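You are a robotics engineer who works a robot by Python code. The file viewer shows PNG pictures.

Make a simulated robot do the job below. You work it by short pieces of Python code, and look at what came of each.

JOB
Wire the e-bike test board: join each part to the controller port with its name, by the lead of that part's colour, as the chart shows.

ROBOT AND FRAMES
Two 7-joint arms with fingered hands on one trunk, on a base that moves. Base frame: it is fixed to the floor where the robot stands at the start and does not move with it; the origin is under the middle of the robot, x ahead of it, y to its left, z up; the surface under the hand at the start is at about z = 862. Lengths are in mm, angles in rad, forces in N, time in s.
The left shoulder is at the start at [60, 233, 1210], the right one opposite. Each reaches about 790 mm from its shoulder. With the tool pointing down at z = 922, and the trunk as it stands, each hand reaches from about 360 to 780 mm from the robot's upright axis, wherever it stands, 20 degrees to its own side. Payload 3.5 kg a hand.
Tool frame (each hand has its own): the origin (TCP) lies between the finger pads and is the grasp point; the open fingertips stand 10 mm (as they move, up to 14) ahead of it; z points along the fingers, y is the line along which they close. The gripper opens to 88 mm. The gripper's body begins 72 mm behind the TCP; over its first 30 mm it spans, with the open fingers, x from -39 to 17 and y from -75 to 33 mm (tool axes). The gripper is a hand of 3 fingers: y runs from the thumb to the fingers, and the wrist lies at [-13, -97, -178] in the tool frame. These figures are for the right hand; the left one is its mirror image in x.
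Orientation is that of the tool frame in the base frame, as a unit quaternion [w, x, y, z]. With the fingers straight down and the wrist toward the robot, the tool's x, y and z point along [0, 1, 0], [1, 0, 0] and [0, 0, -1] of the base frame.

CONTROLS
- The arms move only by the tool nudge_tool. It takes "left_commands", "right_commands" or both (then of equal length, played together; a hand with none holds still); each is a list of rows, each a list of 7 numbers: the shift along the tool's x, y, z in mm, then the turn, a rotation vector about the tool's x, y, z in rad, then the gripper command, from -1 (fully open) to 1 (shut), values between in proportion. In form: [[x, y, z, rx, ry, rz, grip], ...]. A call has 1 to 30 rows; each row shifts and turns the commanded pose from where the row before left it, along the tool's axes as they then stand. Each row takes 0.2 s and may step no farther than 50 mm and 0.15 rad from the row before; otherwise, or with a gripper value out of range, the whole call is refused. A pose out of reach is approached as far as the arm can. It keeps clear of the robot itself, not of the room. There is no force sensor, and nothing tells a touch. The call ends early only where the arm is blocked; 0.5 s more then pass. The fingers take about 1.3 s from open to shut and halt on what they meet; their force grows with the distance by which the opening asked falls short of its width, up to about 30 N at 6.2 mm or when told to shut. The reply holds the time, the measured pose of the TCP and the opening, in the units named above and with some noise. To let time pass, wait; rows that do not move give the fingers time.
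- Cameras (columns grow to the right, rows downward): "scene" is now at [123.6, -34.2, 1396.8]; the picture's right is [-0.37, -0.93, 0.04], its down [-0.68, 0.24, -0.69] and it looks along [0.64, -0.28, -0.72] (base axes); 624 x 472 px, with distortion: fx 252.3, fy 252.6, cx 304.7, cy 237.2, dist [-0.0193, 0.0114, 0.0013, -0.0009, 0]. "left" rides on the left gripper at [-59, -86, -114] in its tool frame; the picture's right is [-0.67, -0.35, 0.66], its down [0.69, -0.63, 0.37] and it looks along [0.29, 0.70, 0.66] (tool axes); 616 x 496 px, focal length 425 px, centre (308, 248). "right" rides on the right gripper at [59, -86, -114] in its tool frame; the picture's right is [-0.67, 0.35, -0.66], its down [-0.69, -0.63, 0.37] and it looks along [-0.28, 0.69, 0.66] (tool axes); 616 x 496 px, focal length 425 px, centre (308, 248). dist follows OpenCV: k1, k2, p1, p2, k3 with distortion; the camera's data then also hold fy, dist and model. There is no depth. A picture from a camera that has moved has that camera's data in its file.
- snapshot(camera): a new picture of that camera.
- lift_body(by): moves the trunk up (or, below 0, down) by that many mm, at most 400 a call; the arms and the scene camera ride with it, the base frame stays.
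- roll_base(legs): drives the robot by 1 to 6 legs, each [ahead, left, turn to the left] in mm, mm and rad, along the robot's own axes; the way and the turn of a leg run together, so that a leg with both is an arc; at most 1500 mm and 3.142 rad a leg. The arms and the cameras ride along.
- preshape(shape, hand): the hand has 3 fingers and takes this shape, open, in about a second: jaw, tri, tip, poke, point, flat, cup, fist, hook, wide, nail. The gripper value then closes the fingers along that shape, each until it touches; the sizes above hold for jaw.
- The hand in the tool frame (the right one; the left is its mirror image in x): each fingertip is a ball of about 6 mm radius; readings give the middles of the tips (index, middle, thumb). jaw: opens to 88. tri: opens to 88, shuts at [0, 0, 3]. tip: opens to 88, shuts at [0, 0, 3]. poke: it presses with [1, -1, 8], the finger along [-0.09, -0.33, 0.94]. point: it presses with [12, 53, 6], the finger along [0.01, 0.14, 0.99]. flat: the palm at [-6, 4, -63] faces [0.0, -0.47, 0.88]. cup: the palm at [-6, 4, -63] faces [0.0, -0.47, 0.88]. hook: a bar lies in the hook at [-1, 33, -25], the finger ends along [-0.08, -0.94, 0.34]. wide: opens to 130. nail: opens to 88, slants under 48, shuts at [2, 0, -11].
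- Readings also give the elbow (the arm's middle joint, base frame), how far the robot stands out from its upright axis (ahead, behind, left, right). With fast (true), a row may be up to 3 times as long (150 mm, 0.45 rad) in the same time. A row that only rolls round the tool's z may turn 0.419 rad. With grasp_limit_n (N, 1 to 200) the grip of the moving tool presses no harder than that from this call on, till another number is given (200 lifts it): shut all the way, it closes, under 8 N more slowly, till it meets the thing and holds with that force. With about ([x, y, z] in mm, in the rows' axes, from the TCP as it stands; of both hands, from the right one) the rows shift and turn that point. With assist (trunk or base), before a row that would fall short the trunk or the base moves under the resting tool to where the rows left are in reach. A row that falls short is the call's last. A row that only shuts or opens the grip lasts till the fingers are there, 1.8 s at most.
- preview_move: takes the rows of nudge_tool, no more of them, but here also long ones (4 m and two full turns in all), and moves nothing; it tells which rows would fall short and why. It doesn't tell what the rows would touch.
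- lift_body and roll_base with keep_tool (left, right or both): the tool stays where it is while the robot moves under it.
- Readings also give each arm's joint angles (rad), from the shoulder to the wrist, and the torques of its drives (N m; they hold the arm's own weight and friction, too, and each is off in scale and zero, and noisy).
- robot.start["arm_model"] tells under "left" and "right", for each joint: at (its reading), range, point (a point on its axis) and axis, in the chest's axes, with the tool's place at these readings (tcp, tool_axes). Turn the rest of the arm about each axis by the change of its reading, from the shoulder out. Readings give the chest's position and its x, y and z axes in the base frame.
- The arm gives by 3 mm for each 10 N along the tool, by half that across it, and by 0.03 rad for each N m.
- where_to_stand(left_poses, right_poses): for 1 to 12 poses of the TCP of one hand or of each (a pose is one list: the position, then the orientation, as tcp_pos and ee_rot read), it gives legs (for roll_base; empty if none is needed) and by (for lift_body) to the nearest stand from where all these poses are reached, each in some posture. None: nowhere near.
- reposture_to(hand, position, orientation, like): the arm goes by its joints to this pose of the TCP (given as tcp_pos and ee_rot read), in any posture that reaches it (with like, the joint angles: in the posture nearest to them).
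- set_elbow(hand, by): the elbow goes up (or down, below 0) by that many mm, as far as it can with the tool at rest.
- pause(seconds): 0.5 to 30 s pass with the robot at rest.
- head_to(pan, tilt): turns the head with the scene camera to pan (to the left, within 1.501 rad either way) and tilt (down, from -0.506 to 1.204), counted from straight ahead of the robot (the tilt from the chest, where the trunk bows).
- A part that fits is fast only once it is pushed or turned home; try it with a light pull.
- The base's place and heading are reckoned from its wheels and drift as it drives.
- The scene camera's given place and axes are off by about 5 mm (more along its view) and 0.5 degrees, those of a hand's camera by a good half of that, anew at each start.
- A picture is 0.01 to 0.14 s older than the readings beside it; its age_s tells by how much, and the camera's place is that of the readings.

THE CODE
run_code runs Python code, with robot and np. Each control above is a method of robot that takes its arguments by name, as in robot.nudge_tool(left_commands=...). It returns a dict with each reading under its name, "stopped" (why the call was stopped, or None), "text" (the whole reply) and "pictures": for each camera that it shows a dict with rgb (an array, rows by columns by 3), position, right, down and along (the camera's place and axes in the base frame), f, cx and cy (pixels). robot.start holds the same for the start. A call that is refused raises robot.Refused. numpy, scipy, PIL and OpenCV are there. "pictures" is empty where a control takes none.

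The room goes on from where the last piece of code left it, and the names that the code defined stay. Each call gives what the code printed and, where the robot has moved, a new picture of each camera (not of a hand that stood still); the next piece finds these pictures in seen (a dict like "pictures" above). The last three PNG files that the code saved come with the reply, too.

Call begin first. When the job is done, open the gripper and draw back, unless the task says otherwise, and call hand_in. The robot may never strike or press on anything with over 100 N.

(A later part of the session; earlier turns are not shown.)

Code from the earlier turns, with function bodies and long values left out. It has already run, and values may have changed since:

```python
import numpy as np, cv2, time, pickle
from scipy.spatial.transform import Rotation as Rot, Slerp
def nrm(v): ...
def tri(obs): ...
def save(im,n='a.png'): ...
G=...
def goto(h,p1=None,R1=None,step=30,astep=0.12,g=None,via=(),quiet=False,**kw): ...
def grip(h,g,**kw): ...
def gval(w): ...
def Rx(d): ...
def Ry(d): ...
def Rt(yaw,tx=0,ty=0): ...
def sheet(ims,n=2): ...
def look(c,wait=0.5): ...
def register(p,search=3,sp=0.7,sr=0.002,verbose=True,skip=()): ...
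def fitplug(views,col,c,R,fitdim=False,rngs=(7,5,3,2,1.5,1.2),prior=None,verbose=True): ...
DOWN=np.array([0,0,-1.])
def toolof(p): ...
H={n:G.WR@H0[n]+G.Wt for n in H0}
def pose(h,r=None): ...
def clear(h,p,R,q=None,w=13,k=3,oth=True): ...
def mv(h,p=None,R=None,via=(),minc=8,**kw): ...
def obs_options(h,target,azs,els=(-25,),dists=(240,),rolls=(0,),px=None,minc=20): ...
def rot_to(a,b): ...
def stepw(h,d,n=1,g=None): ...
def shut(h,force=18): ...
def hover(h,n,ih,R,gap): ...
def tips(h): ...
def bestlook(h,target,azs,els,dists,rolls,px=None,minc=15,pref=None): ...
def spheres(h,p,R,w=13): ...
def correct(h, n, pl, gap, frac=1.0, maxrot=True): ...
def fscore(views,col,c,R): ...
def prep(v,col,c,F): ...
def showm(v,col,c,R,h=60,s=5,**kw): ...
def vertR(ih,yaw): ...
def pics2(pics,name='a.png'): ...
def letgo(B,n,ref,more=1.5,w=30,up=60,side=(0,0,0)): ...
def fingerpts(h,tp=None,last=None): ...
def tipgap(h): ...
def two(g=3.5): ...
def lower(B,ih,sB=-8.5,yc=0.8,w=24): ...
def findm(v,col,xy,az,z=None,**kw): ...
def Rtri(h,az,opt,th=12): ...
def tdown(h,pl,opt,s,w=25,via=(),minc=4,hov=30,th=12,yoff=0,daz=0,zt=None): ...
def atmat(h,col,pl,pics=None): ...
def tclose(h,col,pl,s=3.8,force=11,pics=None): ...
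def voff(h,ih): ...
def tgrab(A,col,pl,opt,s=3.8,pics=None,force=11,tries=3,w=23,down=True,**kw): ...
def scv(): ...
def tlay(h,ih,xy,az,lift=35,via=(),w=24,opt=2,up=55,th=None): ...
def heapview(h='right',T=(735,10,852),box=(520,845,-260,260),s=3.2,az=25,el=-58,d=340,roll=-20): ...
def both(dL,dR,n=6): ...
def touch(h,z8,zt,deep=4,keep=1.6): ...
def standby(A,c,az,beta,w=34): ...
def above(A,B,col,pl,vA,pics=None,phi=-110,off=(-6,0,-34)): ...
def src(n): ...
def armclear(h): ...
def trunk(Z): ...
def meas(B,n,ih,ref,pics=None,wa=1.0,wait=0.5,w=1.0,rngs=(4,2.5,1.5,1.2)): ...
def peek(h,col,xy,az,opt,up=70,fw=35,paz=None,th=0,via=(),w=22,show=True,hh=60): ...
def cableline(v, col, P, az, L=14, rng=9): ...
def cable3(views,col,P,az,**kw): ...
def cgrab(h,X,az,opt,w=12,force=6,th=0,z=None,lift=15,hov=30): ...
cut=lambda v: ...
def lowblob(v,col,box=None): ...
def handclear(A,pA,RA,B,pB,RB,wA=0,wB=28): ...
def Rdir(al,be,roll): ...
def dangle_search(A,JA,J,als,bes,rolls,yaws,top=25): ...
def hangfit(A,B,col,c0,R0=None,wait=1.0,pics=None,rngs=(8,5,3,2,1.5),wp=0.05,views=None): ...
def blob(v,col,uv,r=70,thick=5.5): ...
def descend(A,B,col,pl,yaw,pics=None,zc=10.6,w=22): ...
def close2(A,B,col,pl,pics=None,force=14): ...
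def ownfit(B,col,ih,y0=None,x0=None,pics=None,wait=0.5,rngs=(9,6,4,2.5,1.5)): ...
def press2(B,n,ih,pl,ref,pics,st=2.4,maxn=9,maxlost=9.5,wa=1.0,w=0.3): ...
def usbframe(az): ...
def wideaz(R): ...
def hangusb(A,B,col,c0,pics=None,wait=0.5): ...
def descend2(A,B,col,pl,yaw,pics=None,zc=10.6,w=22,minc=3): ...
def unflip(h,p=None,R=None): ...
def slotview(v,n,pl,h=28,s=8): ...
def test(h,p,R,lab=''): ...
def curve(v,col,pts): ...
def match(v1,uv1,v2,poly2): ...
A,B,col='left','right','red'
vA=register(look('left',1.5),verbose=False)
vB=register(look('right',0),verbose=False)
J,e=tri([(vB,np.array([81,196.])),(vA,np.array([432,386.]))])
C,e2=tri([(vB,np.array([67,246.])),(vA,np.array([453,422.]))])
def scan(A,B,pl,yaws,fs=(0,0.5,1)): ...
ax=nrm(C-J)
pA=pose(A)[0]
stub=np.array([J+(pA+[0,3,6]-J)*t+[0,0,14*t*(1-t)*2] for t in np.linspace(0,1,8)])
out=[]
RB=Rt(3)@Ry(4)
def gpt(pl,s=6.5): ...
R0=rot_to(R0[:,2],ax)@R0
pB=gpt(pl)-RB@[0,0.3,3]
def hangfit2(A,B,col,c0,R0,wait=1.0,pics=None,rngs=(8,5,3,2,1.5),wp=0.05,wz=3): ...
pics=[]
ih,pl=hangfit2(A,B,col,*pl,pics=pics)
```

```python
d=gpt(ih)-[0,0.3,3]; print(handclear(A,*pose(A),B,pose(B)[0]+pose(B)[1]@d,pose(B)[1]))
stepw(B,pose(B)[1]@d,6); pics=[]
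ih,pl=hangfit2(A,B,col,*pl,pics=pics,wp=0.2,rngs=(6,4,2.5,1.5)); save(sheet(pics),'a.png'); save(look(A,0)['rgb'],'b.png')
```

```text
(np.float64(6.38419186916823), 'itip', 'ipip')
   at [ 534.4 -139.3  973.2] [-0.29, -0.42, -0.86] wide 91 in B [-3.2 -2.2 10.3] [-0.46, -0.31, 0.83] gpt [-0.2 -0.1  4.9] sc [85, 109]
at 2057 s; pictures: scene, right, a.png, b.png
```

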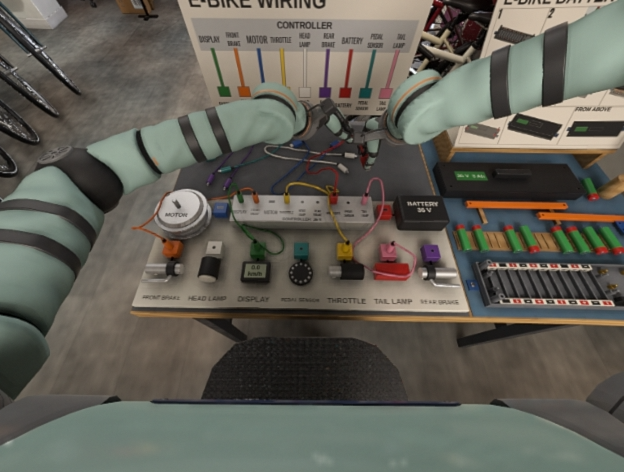

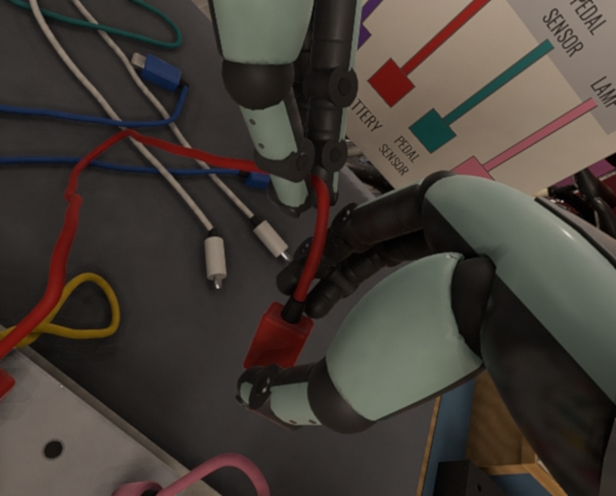

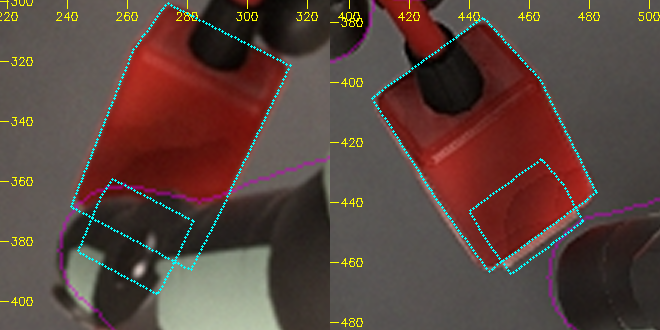

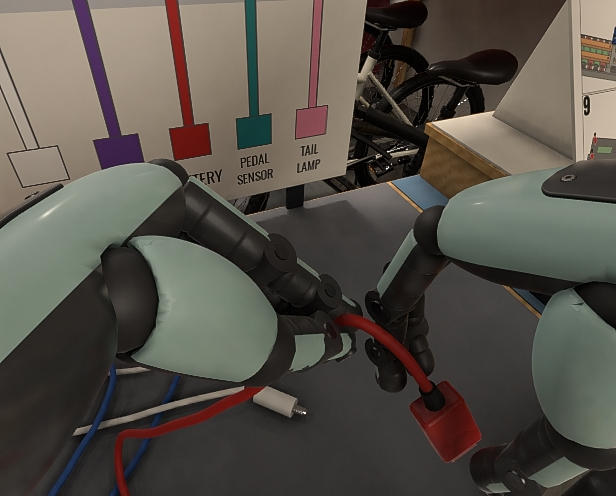

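```python
stepw(B,pose(B)[1]@[-0.8,0,3],2); shut(B,6); pics=[]
t,R=pose(B); z=nrm(R@np.array([-0.46,0,0.86])); x=nrm(np.cross(R[:,1],z)); Rg=np.c_[x,np.cross(z,x),z]
ih,pl=hangfit2(A,B,col,t+R@[-2.5,-2,7.5],Rg,pics=pics,wp=0.1); save(sheet(pics),'a.png'); print(tips(B))
```

```text
width 4.3 [[7.2, 7.5, 5.4], [-6.4, 11.1, 3.5], [0.0, -11.6, 2.2]]
   at [ 534.4 -138.6  973.6] [-0.17, -0.45, -0.88] wide 104 in B [-1.5 -1.4  7.5] [-0.5, -0.2, 0.84] gpt [ 1.8 -0.2  2. ] sc [49, 43]
w 4.3 i [7.2 7.5 5.4] m [-6.4 11.1  3.5] t [  0.  -11.6   2.2]
at 2061 s; pictures: scene, right, a.png
```

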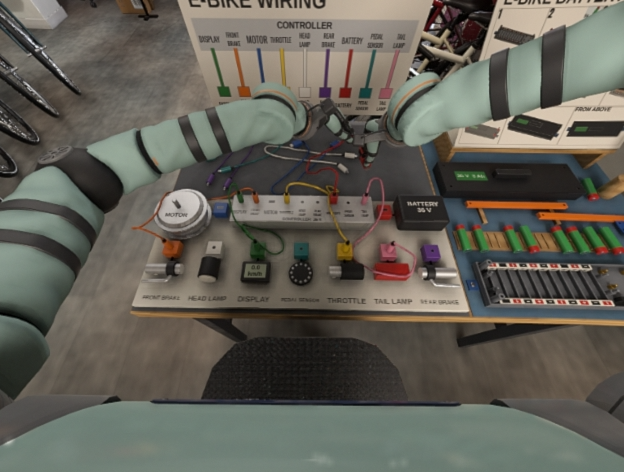

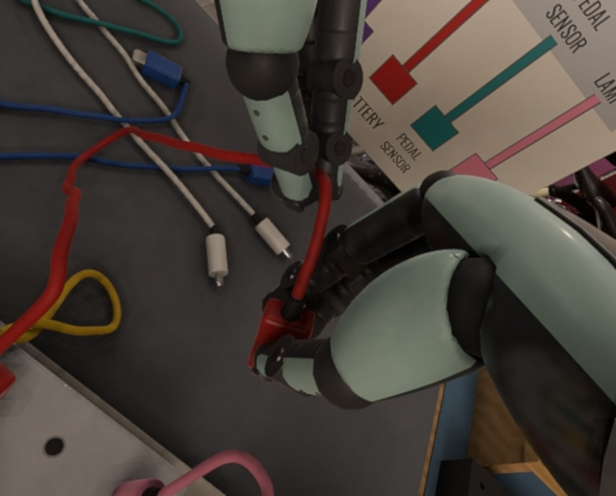

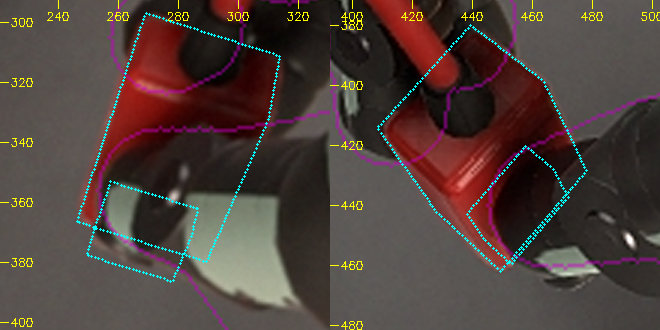

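```python
t,R=pose(B); J=pl[0]-pl[1][:,2]*23; print(J)
Q=rot_to(pl[1][:,2],nrm(np.array([0.03,0.08,-1]))); Jn=np.array([550,-141,999.])
pn=Jn+Q@(t-J); Rn=Q@R; print(pn,handclear(A,*pose(A),B,pn,Rn,wB=12),handclear(A,*pose(A),B,pn,Rn,wB=26)); 
mv(B,pn,Rn,minc=2,step=4,astep=0.06); pl=(Jn+Q@(pl[0]-J),Q@pl[1])
grip(B,gval(27)); pics=[]; ih,pl=hangfit2(A,B,col,*pl,pics=pics,wp=0.05,wz=2); save(sheet(pics),'a.png'); save(look(A,0)['rgb'],'b.png')
```

```text
[ 538.36 -128.27  993.74]
[ 549.48 -141.86  983.16] (np.float64(22.511939368913193), 'itip', 'idip') (np.float64(20.909295071899717), 'itip', 'idip')
right at [ 550.31 -142.08  982.8 ] err [ 0.83 -0.22 -0.36] ang 0.006 w 4.3
   q [ 1.5   1.24 -1.66  1.99  0.42 -0.54  2.33] clr (18.9, 'ipip', 'left_itip')
   at [ 542.5 -138.5  977.5] [-0.46, -0.3, -0.84] wide 122 in B [ 2.1 -8.2  5.2] [-0.66, -0.63, 0.41] gpt [ 6.4 -4.1  2.5] sc [12, 39]
at 2066 s; pictures: scene, right, a.png, b.png
```

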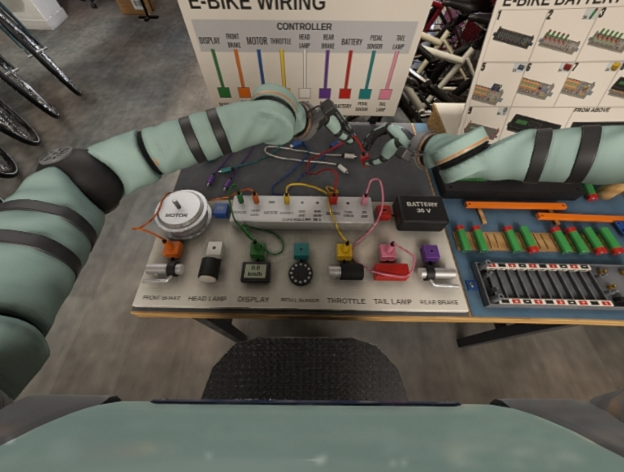

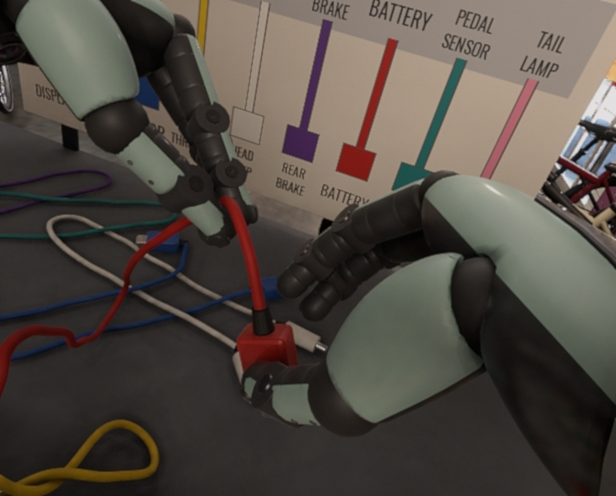

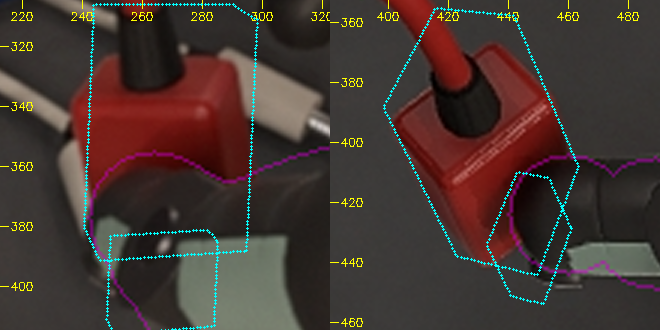

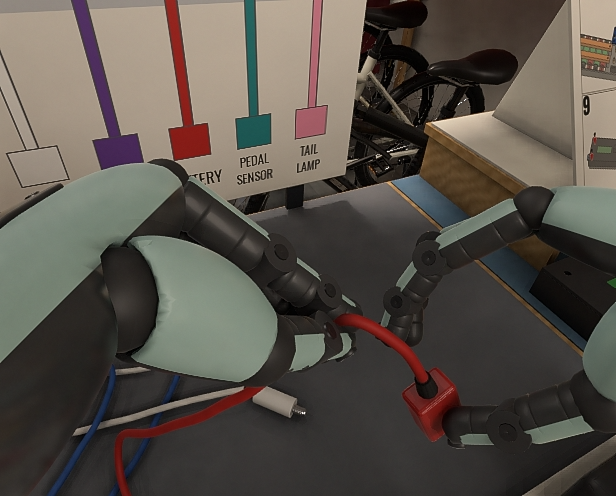

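```python
grip(B,gval(33)); t,R=pose(B); goto(B,t+R@[-5,-6,-20],R,step=6,quiet=True)
mv(B,[538,-147,1015],Rt(8)@Ry(4),minc=2,step=6,astep=0.07)
vA=register(look('left',1.0),verbose=False); vB=register(look('right',0),verbose=False); save(vA['rgb'],'b.png')
```

```text
right at [ 537.07 -145.73 1013.4 ] err [-0.93  1.27 -1.6 ] ang 0.005 w 33.2
   q [ 2.19  1.   -2.2   1.93  1.36 -0.7   1.71] clr (22.0, 'idip', 'left_itip')
at 2071 s; pictures: scene, right, b.png
```

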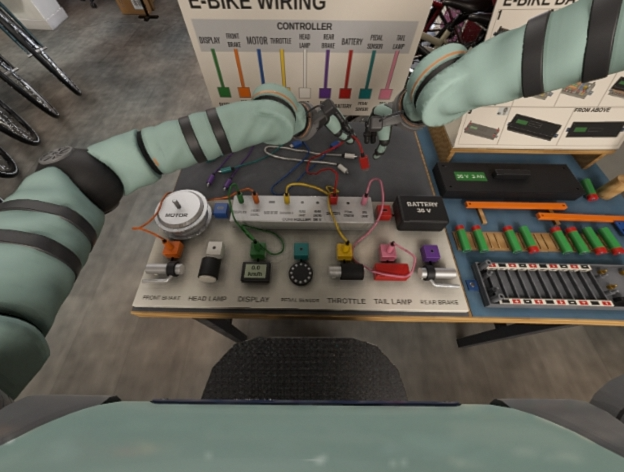

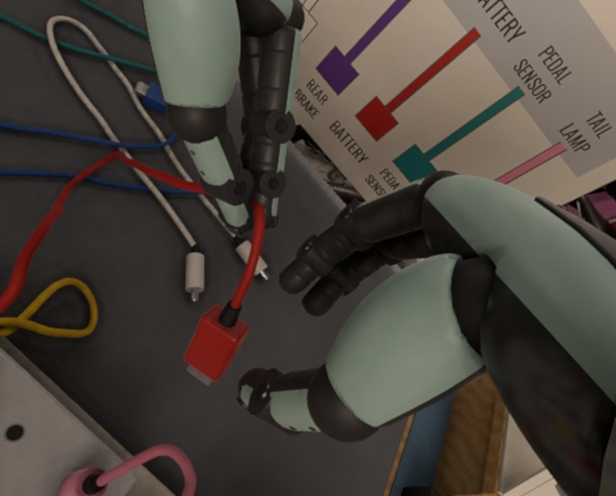

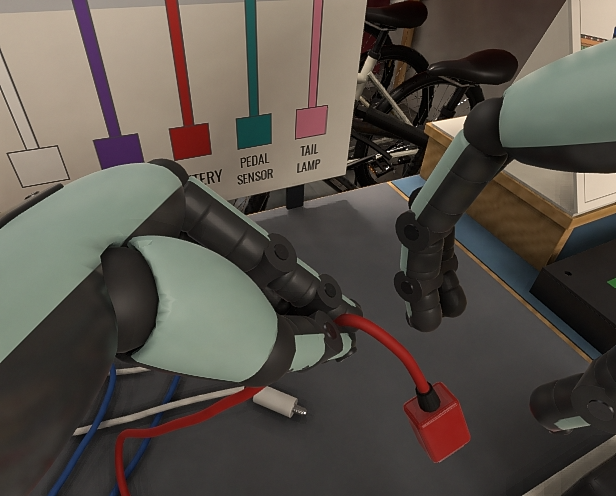

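```python
J,e=tri([(vB,np.array([233,306.])),(vA,np.array([423,389.]))]); C,e2=tri([(vB,np.array([216,343.])),(vA,np.array([438,423.]))]); ax=nrm(C-J); print(J,e,C,e2,ax)
R0=usbframe(90); R0=rot_to(DOWN,ax)@R0
pics=[]; ih,pl=hangfit2(A,B,col,C,R0,pics=pics,wait=0.5); save(sheet(pics),'a.png'); scan(A,B,pl,(-10,0,10,20),fs=(-0.2,0,0.2))
```

```text
[ 541.37 -128.66  992.17] [array([ 0.8, -0.2]), array([-0.1,  0.9])] [ 535.18 -136.35  973.27] [array([-0.3,  0.1]), array([ 0. , -0.3])] [-0.29 -0.36 -0.89]
   at [ 535.8 -136.7  972. ] [-0.23, -0.35, -0.91] wide 91 in B [ 7.2 -0.7 41.9] [-0.38, -0.28, 0.88] gpt [ 9.7  1.1 36.2] sc [89, 105]
-10 [(-6, 'cam', 'cam'), (-17, 'cam', 'cam'), (-24, 'cam', 'cam')]
0 [(10, 'itip', 'ipip'), (2, 'cam', 'cam'), (-10, 'cam', 'cam')]
10 [(7, 'itip', 'ipip'), (3, 'itip', 'ipip'), (0, 'itip', 'ipip')]
20 [(6, 'ttip', 'ipip'), (2, 'ttip', 'ipip'), (-2, 'ttip', 'ipip')]
at 2072 s; pictures: scene, a.png
```

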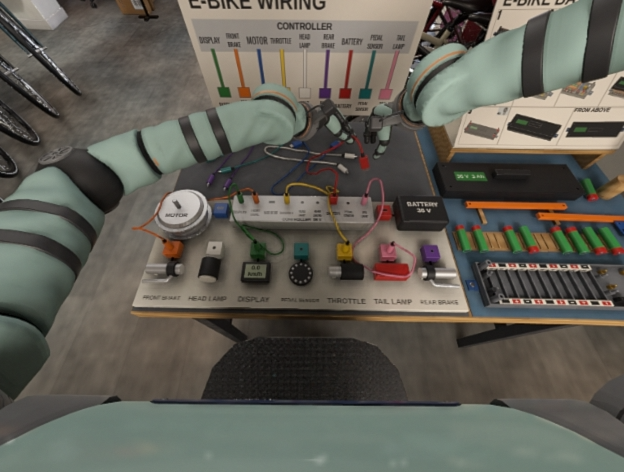

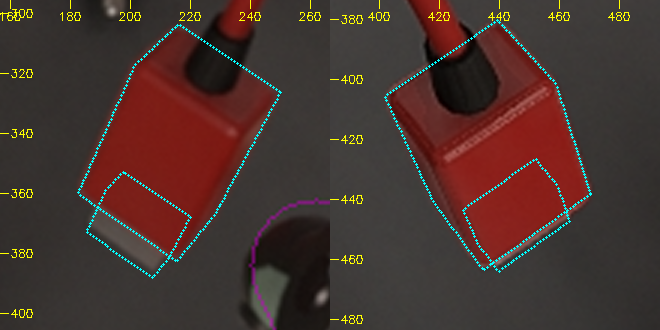

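```python
RB=Rt(4)@Ry(3); pB=gpt(pl,5)-RB@[0,0.3,3]; grip(B,gval(28)); print(handclear(A,*pose(A),B,pB,RB))
mv(B,pB,RB,step=6,minc=2,via=[(pB-RB[:,2]*28,RB)],quiet=True); pics=[]
for k in range(2):
    ih,pl=hangfit2(A,B,col,*pl,pics=pics,wp=0.2,rngs=(6,4,2.5,1.5),wait=0.5); d=gpt(ih,5)-[0,0.3,3]
    if np.abs(d).max()<1: break
    stepw(B,pose(B)[1]@d*0.8,2)
shut(B,6); shut(B,17)
t,R=pose(B); z=nrm(np.array([ih[1][0,2],0,ih[1][2,2]])); x=nrm(np.cross([0,1,0],z)); Rg=np.c_[x,np.cross(z,x),z]
ih,pl=hangfit2(A,B,col,t+R@(np.array([0,-2,3])+z*5),R@Rg,pics=pics,wp=0.2); save(sheet(pics),'a.png'); print(tips(B),tipgap(B))
```

```text
(np.float64(4.323814515953881), 'itip', 'ipip')
   at [ 536.1 -136.8  971.4] [-0.24, -0.34, -0.91] wide 90 in B [ 0.6 -2.2  8.5] [-0.38, -0.27, 0.89] gpt [ 3.  -0.5  2.7] sc [86, 115]
   at [ 535.9 -136.6  971.8] [-0.24, -0.35, -0.91] wide 89 in B [-2.1 -1.6  7.2] [-0.38, -0.26, 0.89] gpt [0.4 0.1 1.4] sc [84, 109]
width 7.6 [[7.2, 9.2, 3.8], [-7.3, 8.2, 3.5], [0.3, -12.6, 2.1]]
width 5.4 [[7.2, 7.7, 3.1], [-6.5, 7.3, 2.8], [-0.3, -11.9, 3.3]]
   at [ 532.5 -136.   974.3] [-0.1, -0.4, -0.91] wide 97 in B [-1.1 -5.   4.7] [-0.45, -0.12, 0.89] gpt [ 1.8 -4.2 -1.1] sc [48, 39]
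w 5.5 i [7.2 7.7 3.1] m [-6.5  7.3  2.8] t [ -0.1 -10.3   2.3] (np.float64(17.8), np.float64(-1.4000000000000004))
at 2080 s; pictures: scene, right, a.png
```

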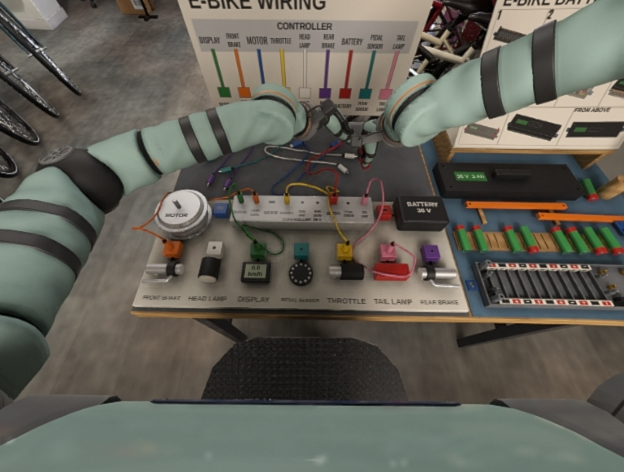

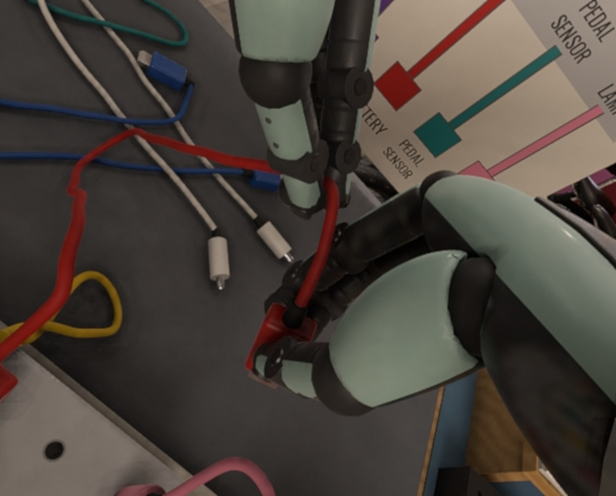

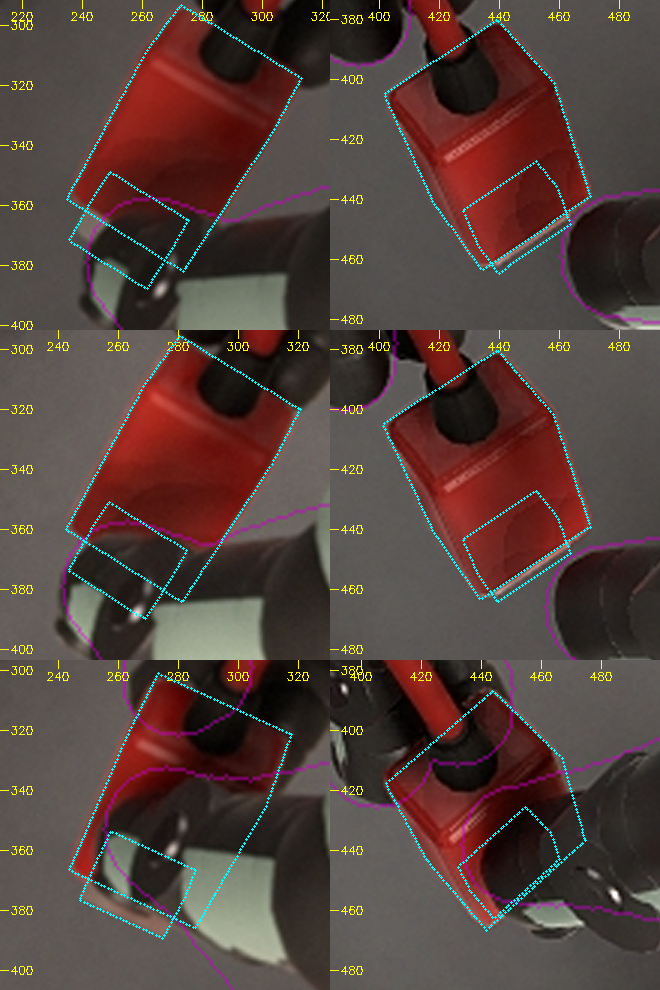

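```python
grip(A,gval(22)); p,R=pose(A); goto(A,p-R[:,2]*45,R,step=8,quiet=True)
z=nrm(np.array([-0.42,0,0.9])); x=nrm(np.cross([0,1,0],z)); ihB=(np.array([-2,-2,7.]),np.c_[x,np.cross(z,x),z])
n='s_red'; R=vertR(ihB,0); print(R.round(2),(R@ihB[1]).round(2)); test(B,hover(B,n,ihB,R,-9),R); print(clear(B,hover(B,n,ihB,R,-9),R,None,8,k=4))
look(B,0.5); print(tips(B))
```

```text
[[ 0.    1.    0.  ]
 [ 0.91  0.    0.42]
 [ 0.42  0.   -0.91]] [[ 0.  1.  0.]
 [ 1.  0. -0.]
 [ 0.  0. -1.]]
 right [ 472. -198.  905.] (np.float64(0.67), array([ 1.45,  1.35, -1.79,  2.12,  0.65, -0.61,  2.1 ]), [(9.1, 'mtip', 's_red')])
[(9.1, 'mtip', 's_red'), (12.6, 'ttip', 's_red'), (13.8, 'mdip', 'bat'), (15.1, 'itip', 's_red')]
w 5.5 i [7.2 7.7 3.1] m [-7.6  7.6  3.1] t [ -0.1 -10.3   2.3]
at 2084 s; pictures: scene, left
```

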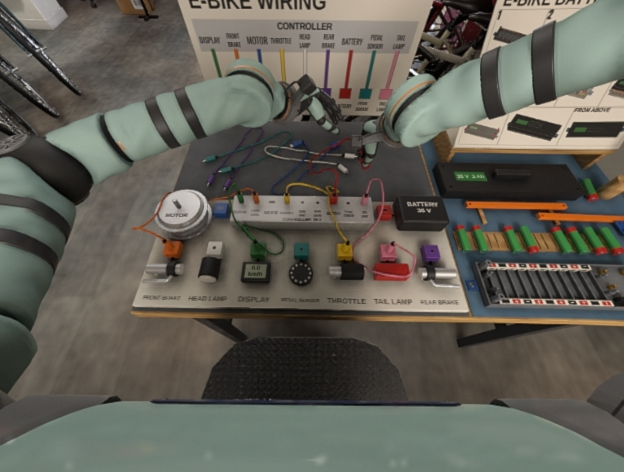

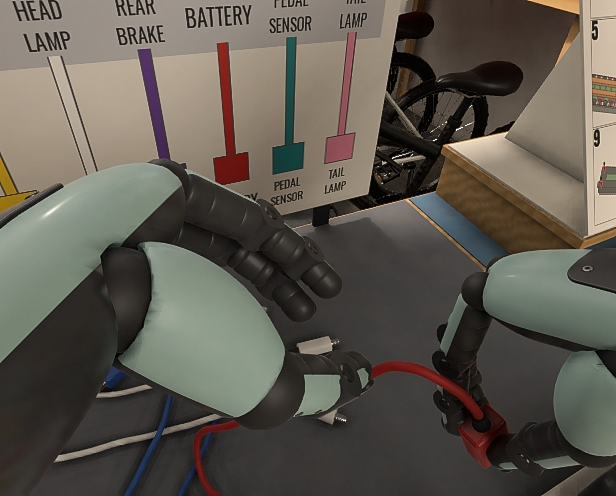

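```python
p,Rl=pose(A); goto(A,p+[0,60,40],Rl,step=12,quiet=True)
R=vertR(ihB,0); ph=hover(B,n,ihB,R,30)
mv(B,ph,R,via=[([545,-205,975],R),(ph+[25,-8,12],R)],minc=2,step=12,astep=0.08); print(tips(B))
o=obs_options(A,H[n]+[0,0,8],[-135,-125,-115,-105,-75,-65],[-28,-36],[240,290],[60,40,20,0],(470,200),15)
for c in o[:14]: print(c[:5])
```

```text
right at [ 470.1  -196.56  944.  ] err [-1.9   1.18 -0.04] ang 0.006 w 5.1
   q [ 1.68  1.4  -1.93  2.19  0.76 -0.6   2.09] clr (37.3, 'itip', 'rel_c_pink')
w 5.1 i [8.5 7.5 3.8] m [-9.1  7.6  3.1] t [ -1.  -11.3   1.6]
(np.float64(1.5003375818435782), -105, -28, 240, 60)
(np.float64(0.8845196068568328), -105, -28, 290, 60)
(np.float64(2.2721912355465577), -105, -28, 290, 40)
(np.float64(1.3484746448487037), -105, -36, 240, 60)
(np.float64(2.6206217426544645), -105, -36, 240, 40)
(np.float64(0.7148450931871908), -105, -36, 290, 60)
(np.float64(1.4762332547738026), -105, -36, 290, 40)
(np.float64(2.2264887933514883), -105, -36, 290, 20)
(np.float64(1.9036852752952784), -105, -36, 290, 0)
(np.float64(1.3109561626070447), -75, -28, 240, 60)
(np.float64(1.022232610975258), -75, -28, 290, 60)
(np.float64(0.8751392189767773), -75, -28, 290, 40)
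(np.float64(0.8735327057431721), -75, -28, 290, 20)
(np.float64(0.45830463330721577), -75, -36, 240, 60)
at 2089 s; pictures: scene, right, left
```

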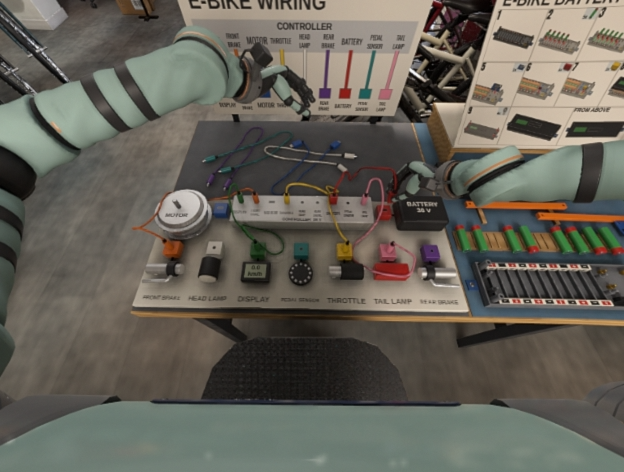

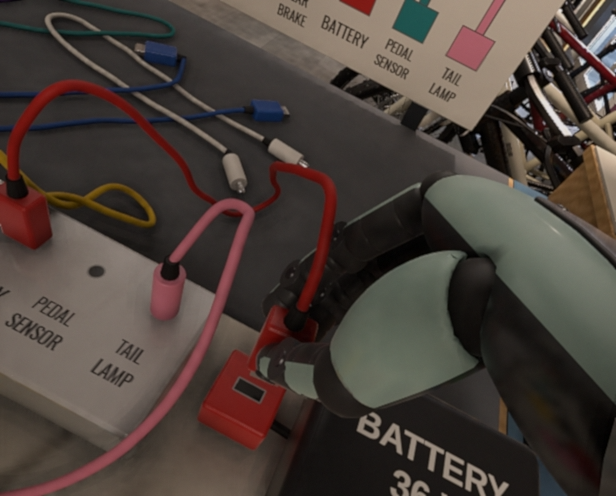

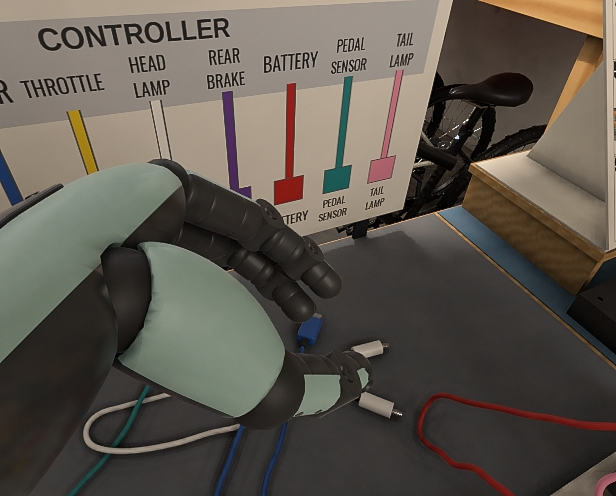

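```python
ref=bestlook(A,H[n]+[0,0,8],[-66],[-33],[245],[60,45]); pics=[]
ihB,pl,e=meas(B,n,ihB,ref,pics,wa=0.3,w=0.1,rngs=(7,5,3,2,1.5)); save(sheet(pics),'a.png')
```

```text
view (-66, -33, 245, 60) [ 1.39  0.67 -1.33  1.78  1.01 -0.59  0.47]
left reg 2 rms 0.05 d [-0.57 -0.23  1.1 ] [ 0.03 -0.43  1.09]
tip-hole [-6.3 -3.2 30.6] gap 38.9 lean [-9.  -0.1] turn 7.0 ih [-3.6 -3.2  7. ] z 943.9 w 5.5
at 2094 s; pictures: scene, left, a.png
```

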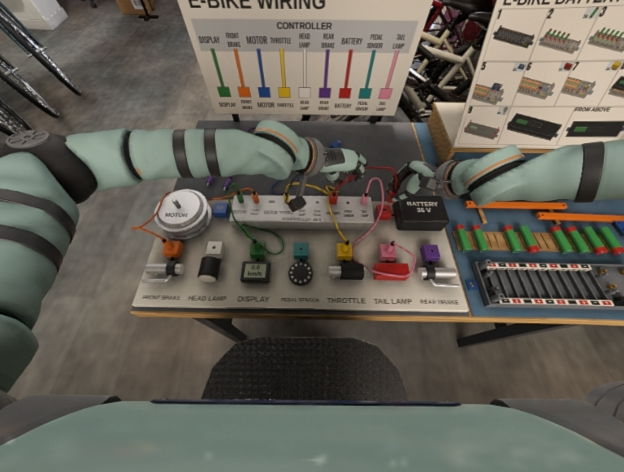

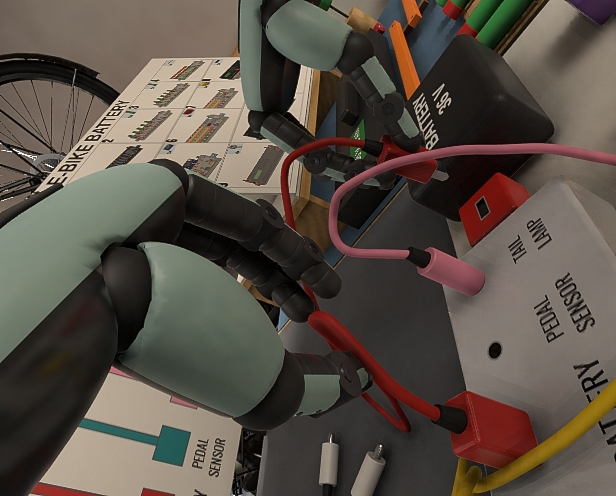

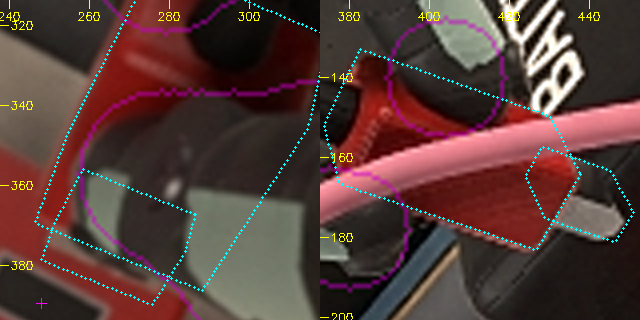

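```python
correct(B,n,pl,12,frac=0.6); pics=[]
ihB,pl,e=meas(B,n,ihB,ref,pics,wa=0.3,w=0.1); ihB,pl,e=meas(B,n,ihB,ref,pics,wa=0.3,w=0.1); print(ihB[1].round(2)); save(sheet([slotview(x,n,pl,h=36,s=7) for x in G.V]),'a.png')
```

```text
tip-hole [ 2.7  1.6 12.7] gap 21.2 lean [ 0.7 -1.2] turn 1.7 ih [-2.1 -4.   5.3] z 925.2 w 5.7
tip-hole [ 2.2  2.7 12.9] gap 21.4 lean [0.3 0.1] turn -0.2 ih [-1.5 -4.4  5.2] z 925.1 w 5.6
[[ 0.91  0.03 -0.42]
 [-0.07  0.99 -0.08]
 [ 0.42  0.11  0.9 ]]
at 2097 s; pictures: scene, right, a.png
```

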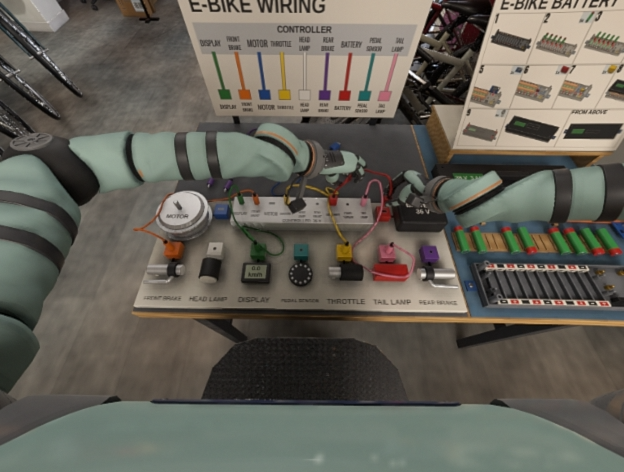

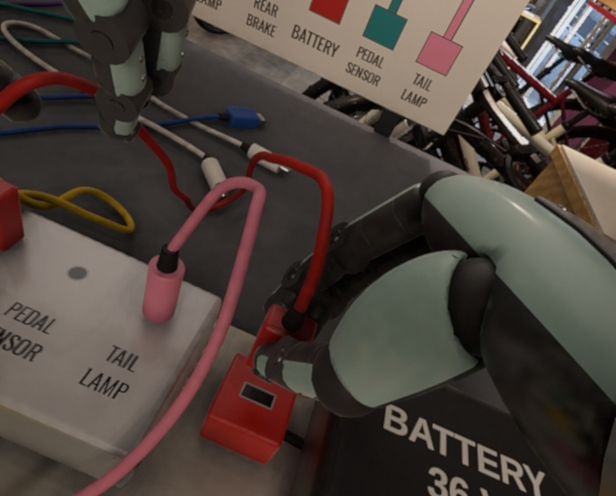

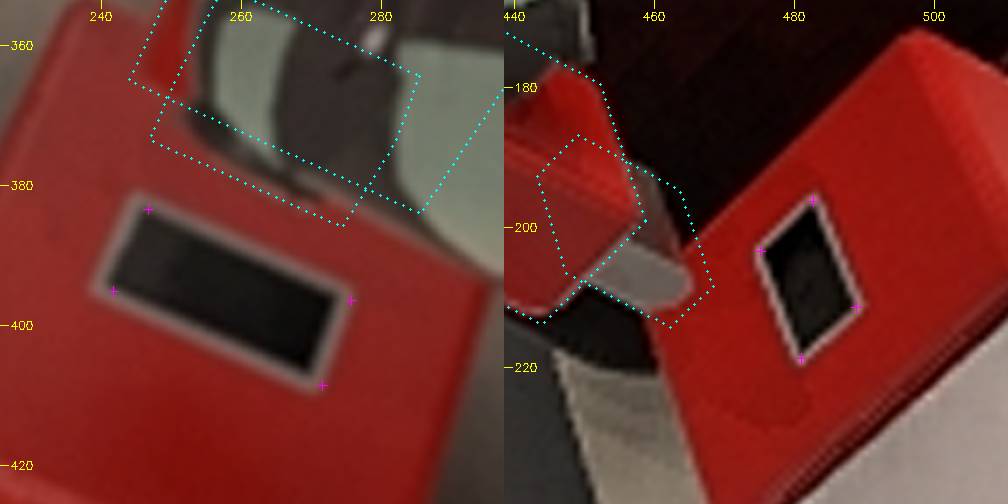

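```python
stepw(B,[-2.3,-2.0,3.2-e[2]],3); pics=[]
ihB,pl,e=meas(B,n,ihB,ref,pics,wa=1.0,w=0.1); save(sheet([slotview(x,n,pl,h=36,s=7) for x in G.V]),'a.png'); print(tips(B))
```

```text
tip-hole [0.4 0.3 2.8] gap 11.3 lean [ 0.3 -0.5] turn -2.1 ih [-1.5 -4.2  5.8] z 915.1 w 5.0
w 5.0 i [6.9 8.1 2.8] m [-5.9  7.9  3.3] t [  0.2 -12.    2.4]
at 2098 s; pictures: scene, right, a.png
```

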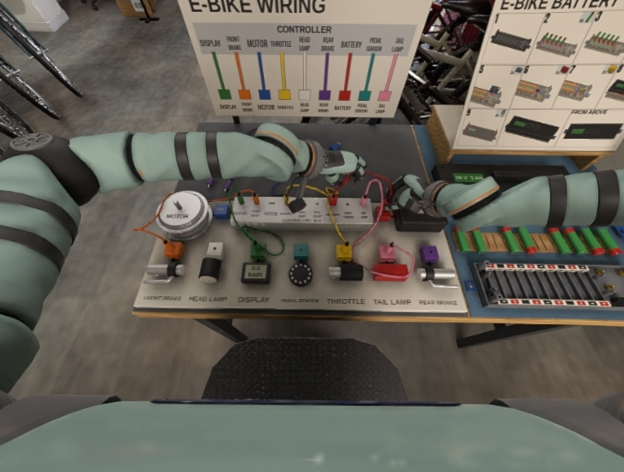

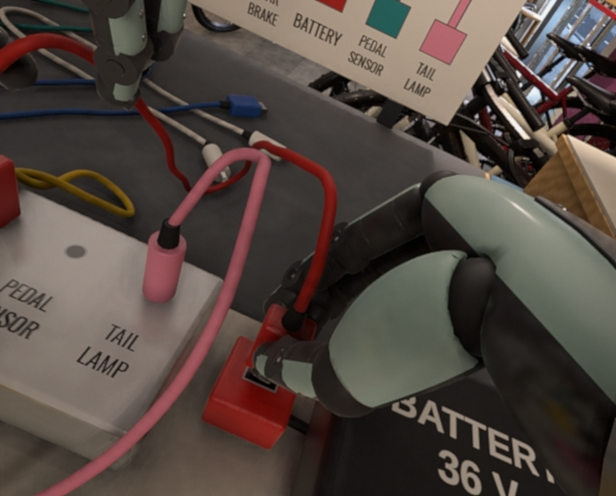

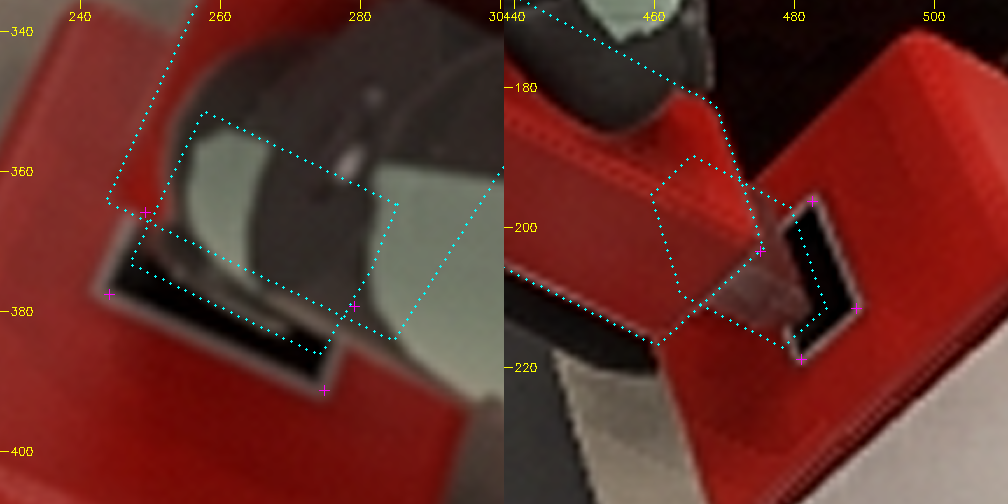

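```python
stepw(B,[-0.7,0.2,0],1); z0=pose(B)[0][2]; stepw(B,[0,0,-3.8],2); pics=[]
ihB,pl,e=meas(B,n,ihB,ref,pics,wa=2.0,w=0.1); save(sheet([slotview(x,n,pl,h=36,s=7) for x in G.V]),'a.png'); print(tips(B),z0-pose(B)[0][2])
```

```text
tip-hole [-0.1  0.3 -0.8] gap 7.6 lean [ 1.2 -0.5] turn -4.3 ih [-1.3 -3.6  6. ] z 912.2 w 5.5
w 5.5 i [6.8 7.9 3.3] m [-6.1  6.9  2.8] t [  2.  -10.5   2. ] 2.7999999999999545
at 2100 s; pictures: scene, right, a.png
```

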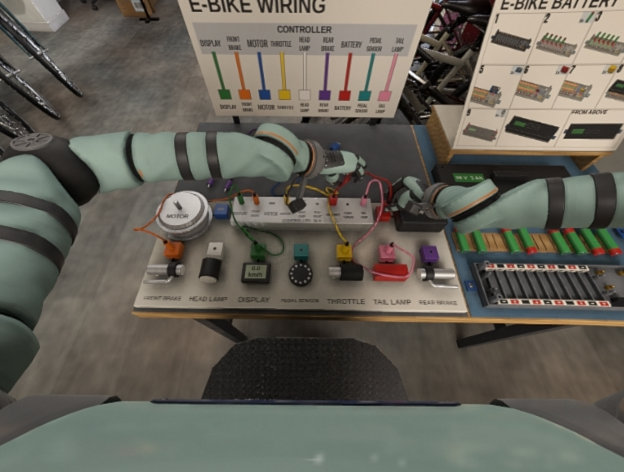

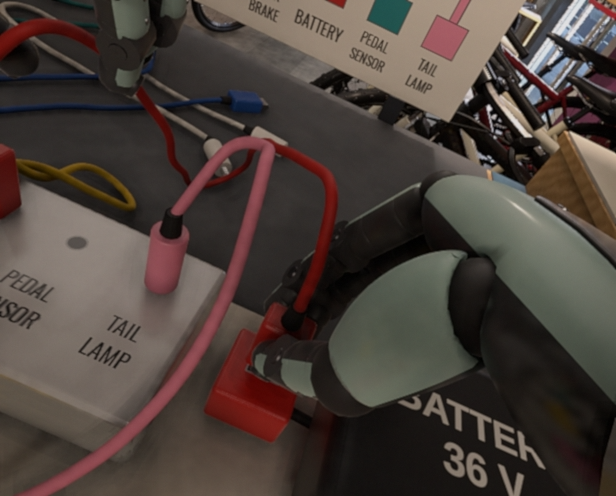

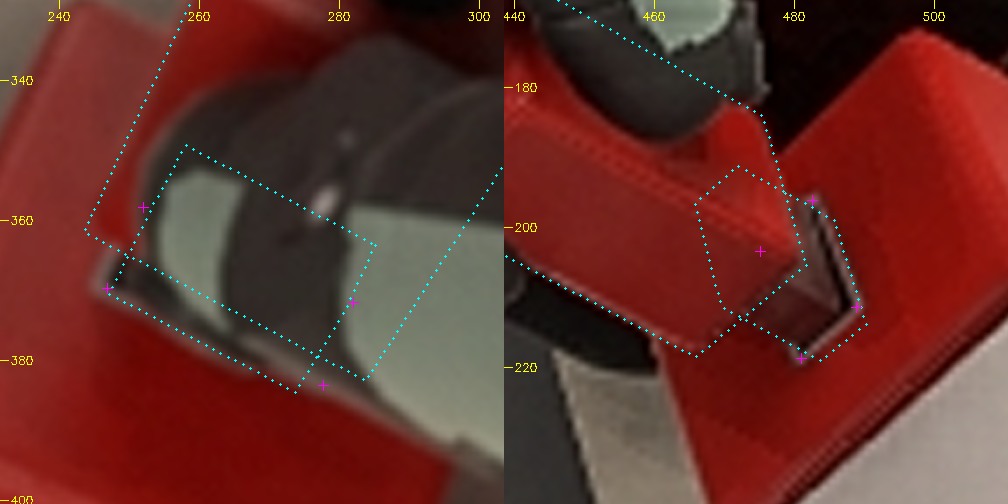

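```python
pics=[]; stepw(B,[-0.3,0,0],1); ihB,pl=press2(B,n,ihB,pl,ref,pics,wa=2.0,w=0.1,maxn=3); pics2(pics); save(sheet([slotview(x,n,pl,h=36,s=7) for x in G.V]),'b.png')
```

```text
tip-hole [ 0.1  0.7 -1.5] gap 6.9 lean [ 1.3 -0.6] turn -3.8 ih [-1.3 -3.3  6.3] z 911.6 w 5.3
      over 1.8 lost 1.7 gap 18.4
tip-hole [ 0.4  0.1 -2.4] gap 6.1 lean [ 1.3 -0.4] turn -4.1 ih [-1.3 -3.3  6. ] z 910.0 w 5.3
      over 2.6 lost 3.2 gap 18.4
tip-hole [ 0.4 -0.3 -3.7] gap 4.8 lean [ 1.  -0.9] turn -3.0 ih [-1.  -3.4  5.7] z 909.6 w 5.1
      over 4.6 lost 4.3 gap 18.8
at 2104 s; pictures: scene, right, a.png, b.png
```

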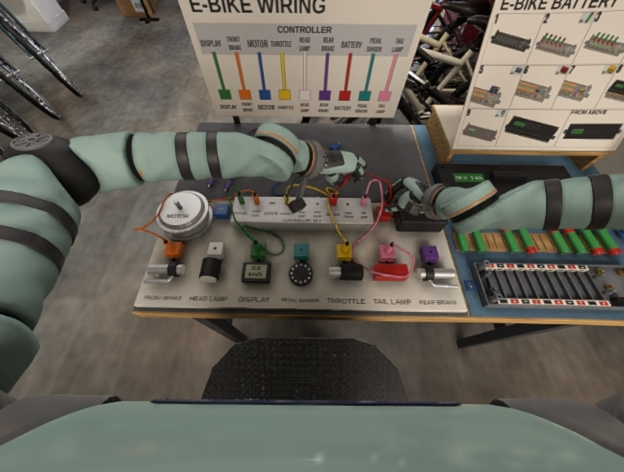

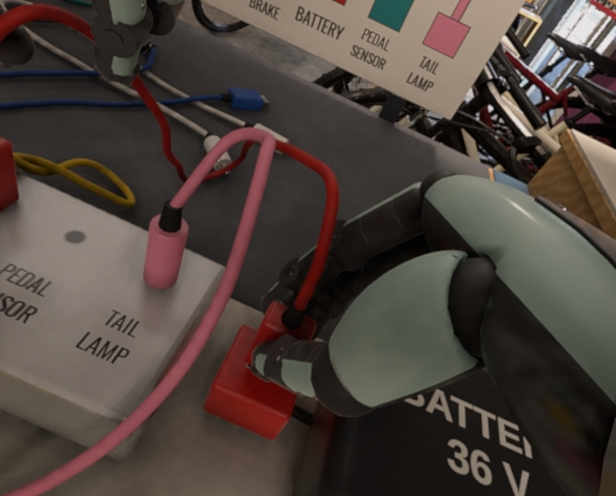

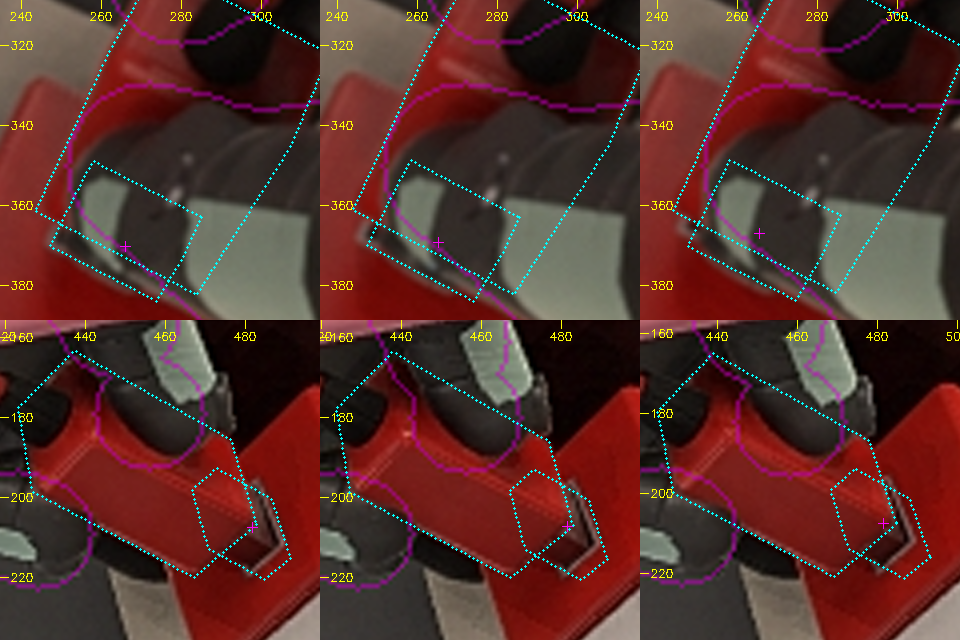

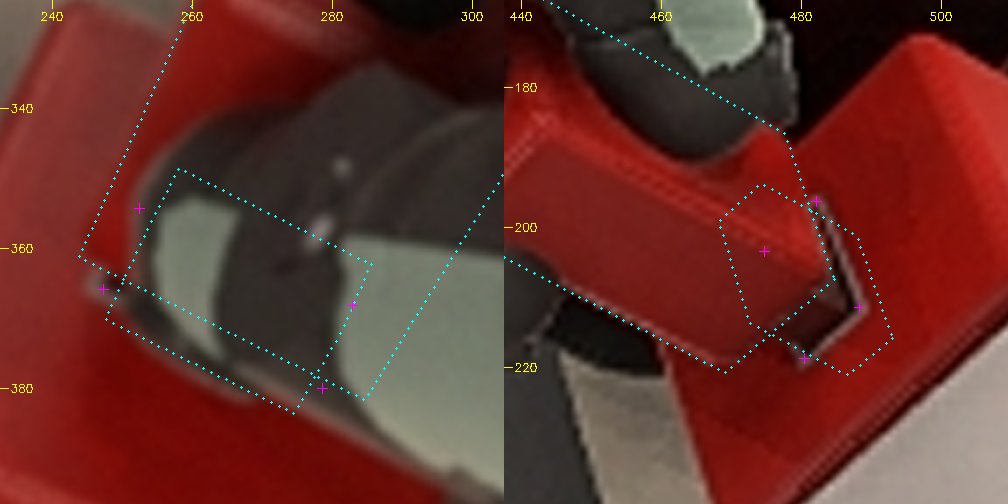

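```python
ov=G.over; pics=[]; ihB,pl=press2(B,n,ihB,pl,ref,pics,wa=2.0,w=0.1,maxn=3,maxlost=4.5); ov+=G.over; print(ov); save(sheet([slotview(x,n,pl,h=36,s=7) for x in G.V]),'b.png')
```

```text
tip-hole [ 0.6  0.2 -4.5] gap 4.0 lean [ 1.3 -1. ] turn -3.4 ih [-0.6 -3.6  4.7] z 907.7 w 5.1
      over 0.5 lost 1.6 gap 18.6
tip-hole [ 0.6 -0.9 -8.5] gap -0.0 lean [ 1.3 -0.5] turn -4.8 ih [-1.  -3.1  5.3] z 904.1 w 5.1
      over -0.7 lost 0.0 gap 18.6
3.8999999999999764
at 2106 s; pictures: scene, right, b.png
```

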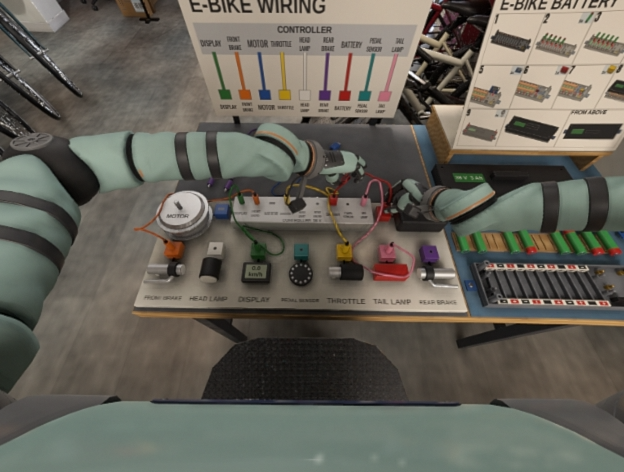

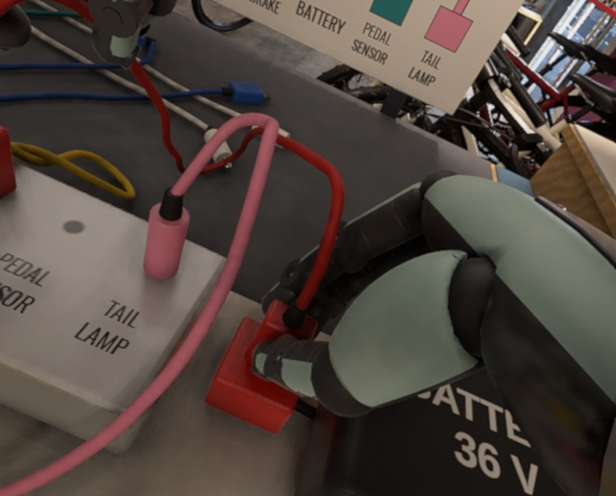

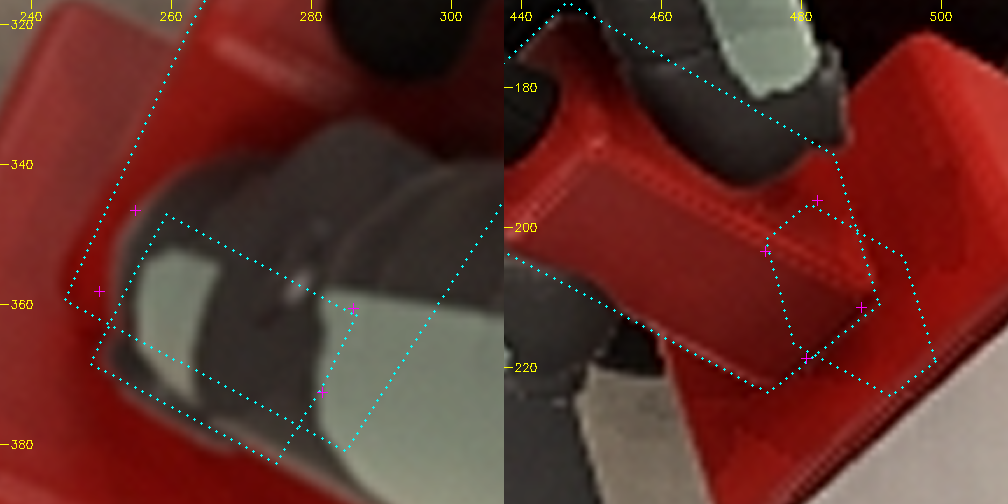

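```python
G.over=3.9; ims=letgo(B,n,ref,more=1.5,w=26,side=(-25,0,0),up=70); save(sheet(ims),'a.png')
```

```text
red c [ 469.97 -196.45  898.05] axis [-0.002, -0.001, -1.0] az -159.3 n [(44, 147), (56, 115)] mad 0.50 
s_red seat gap -0.30
at 2113 s; pictures: scene, right, a.png
```

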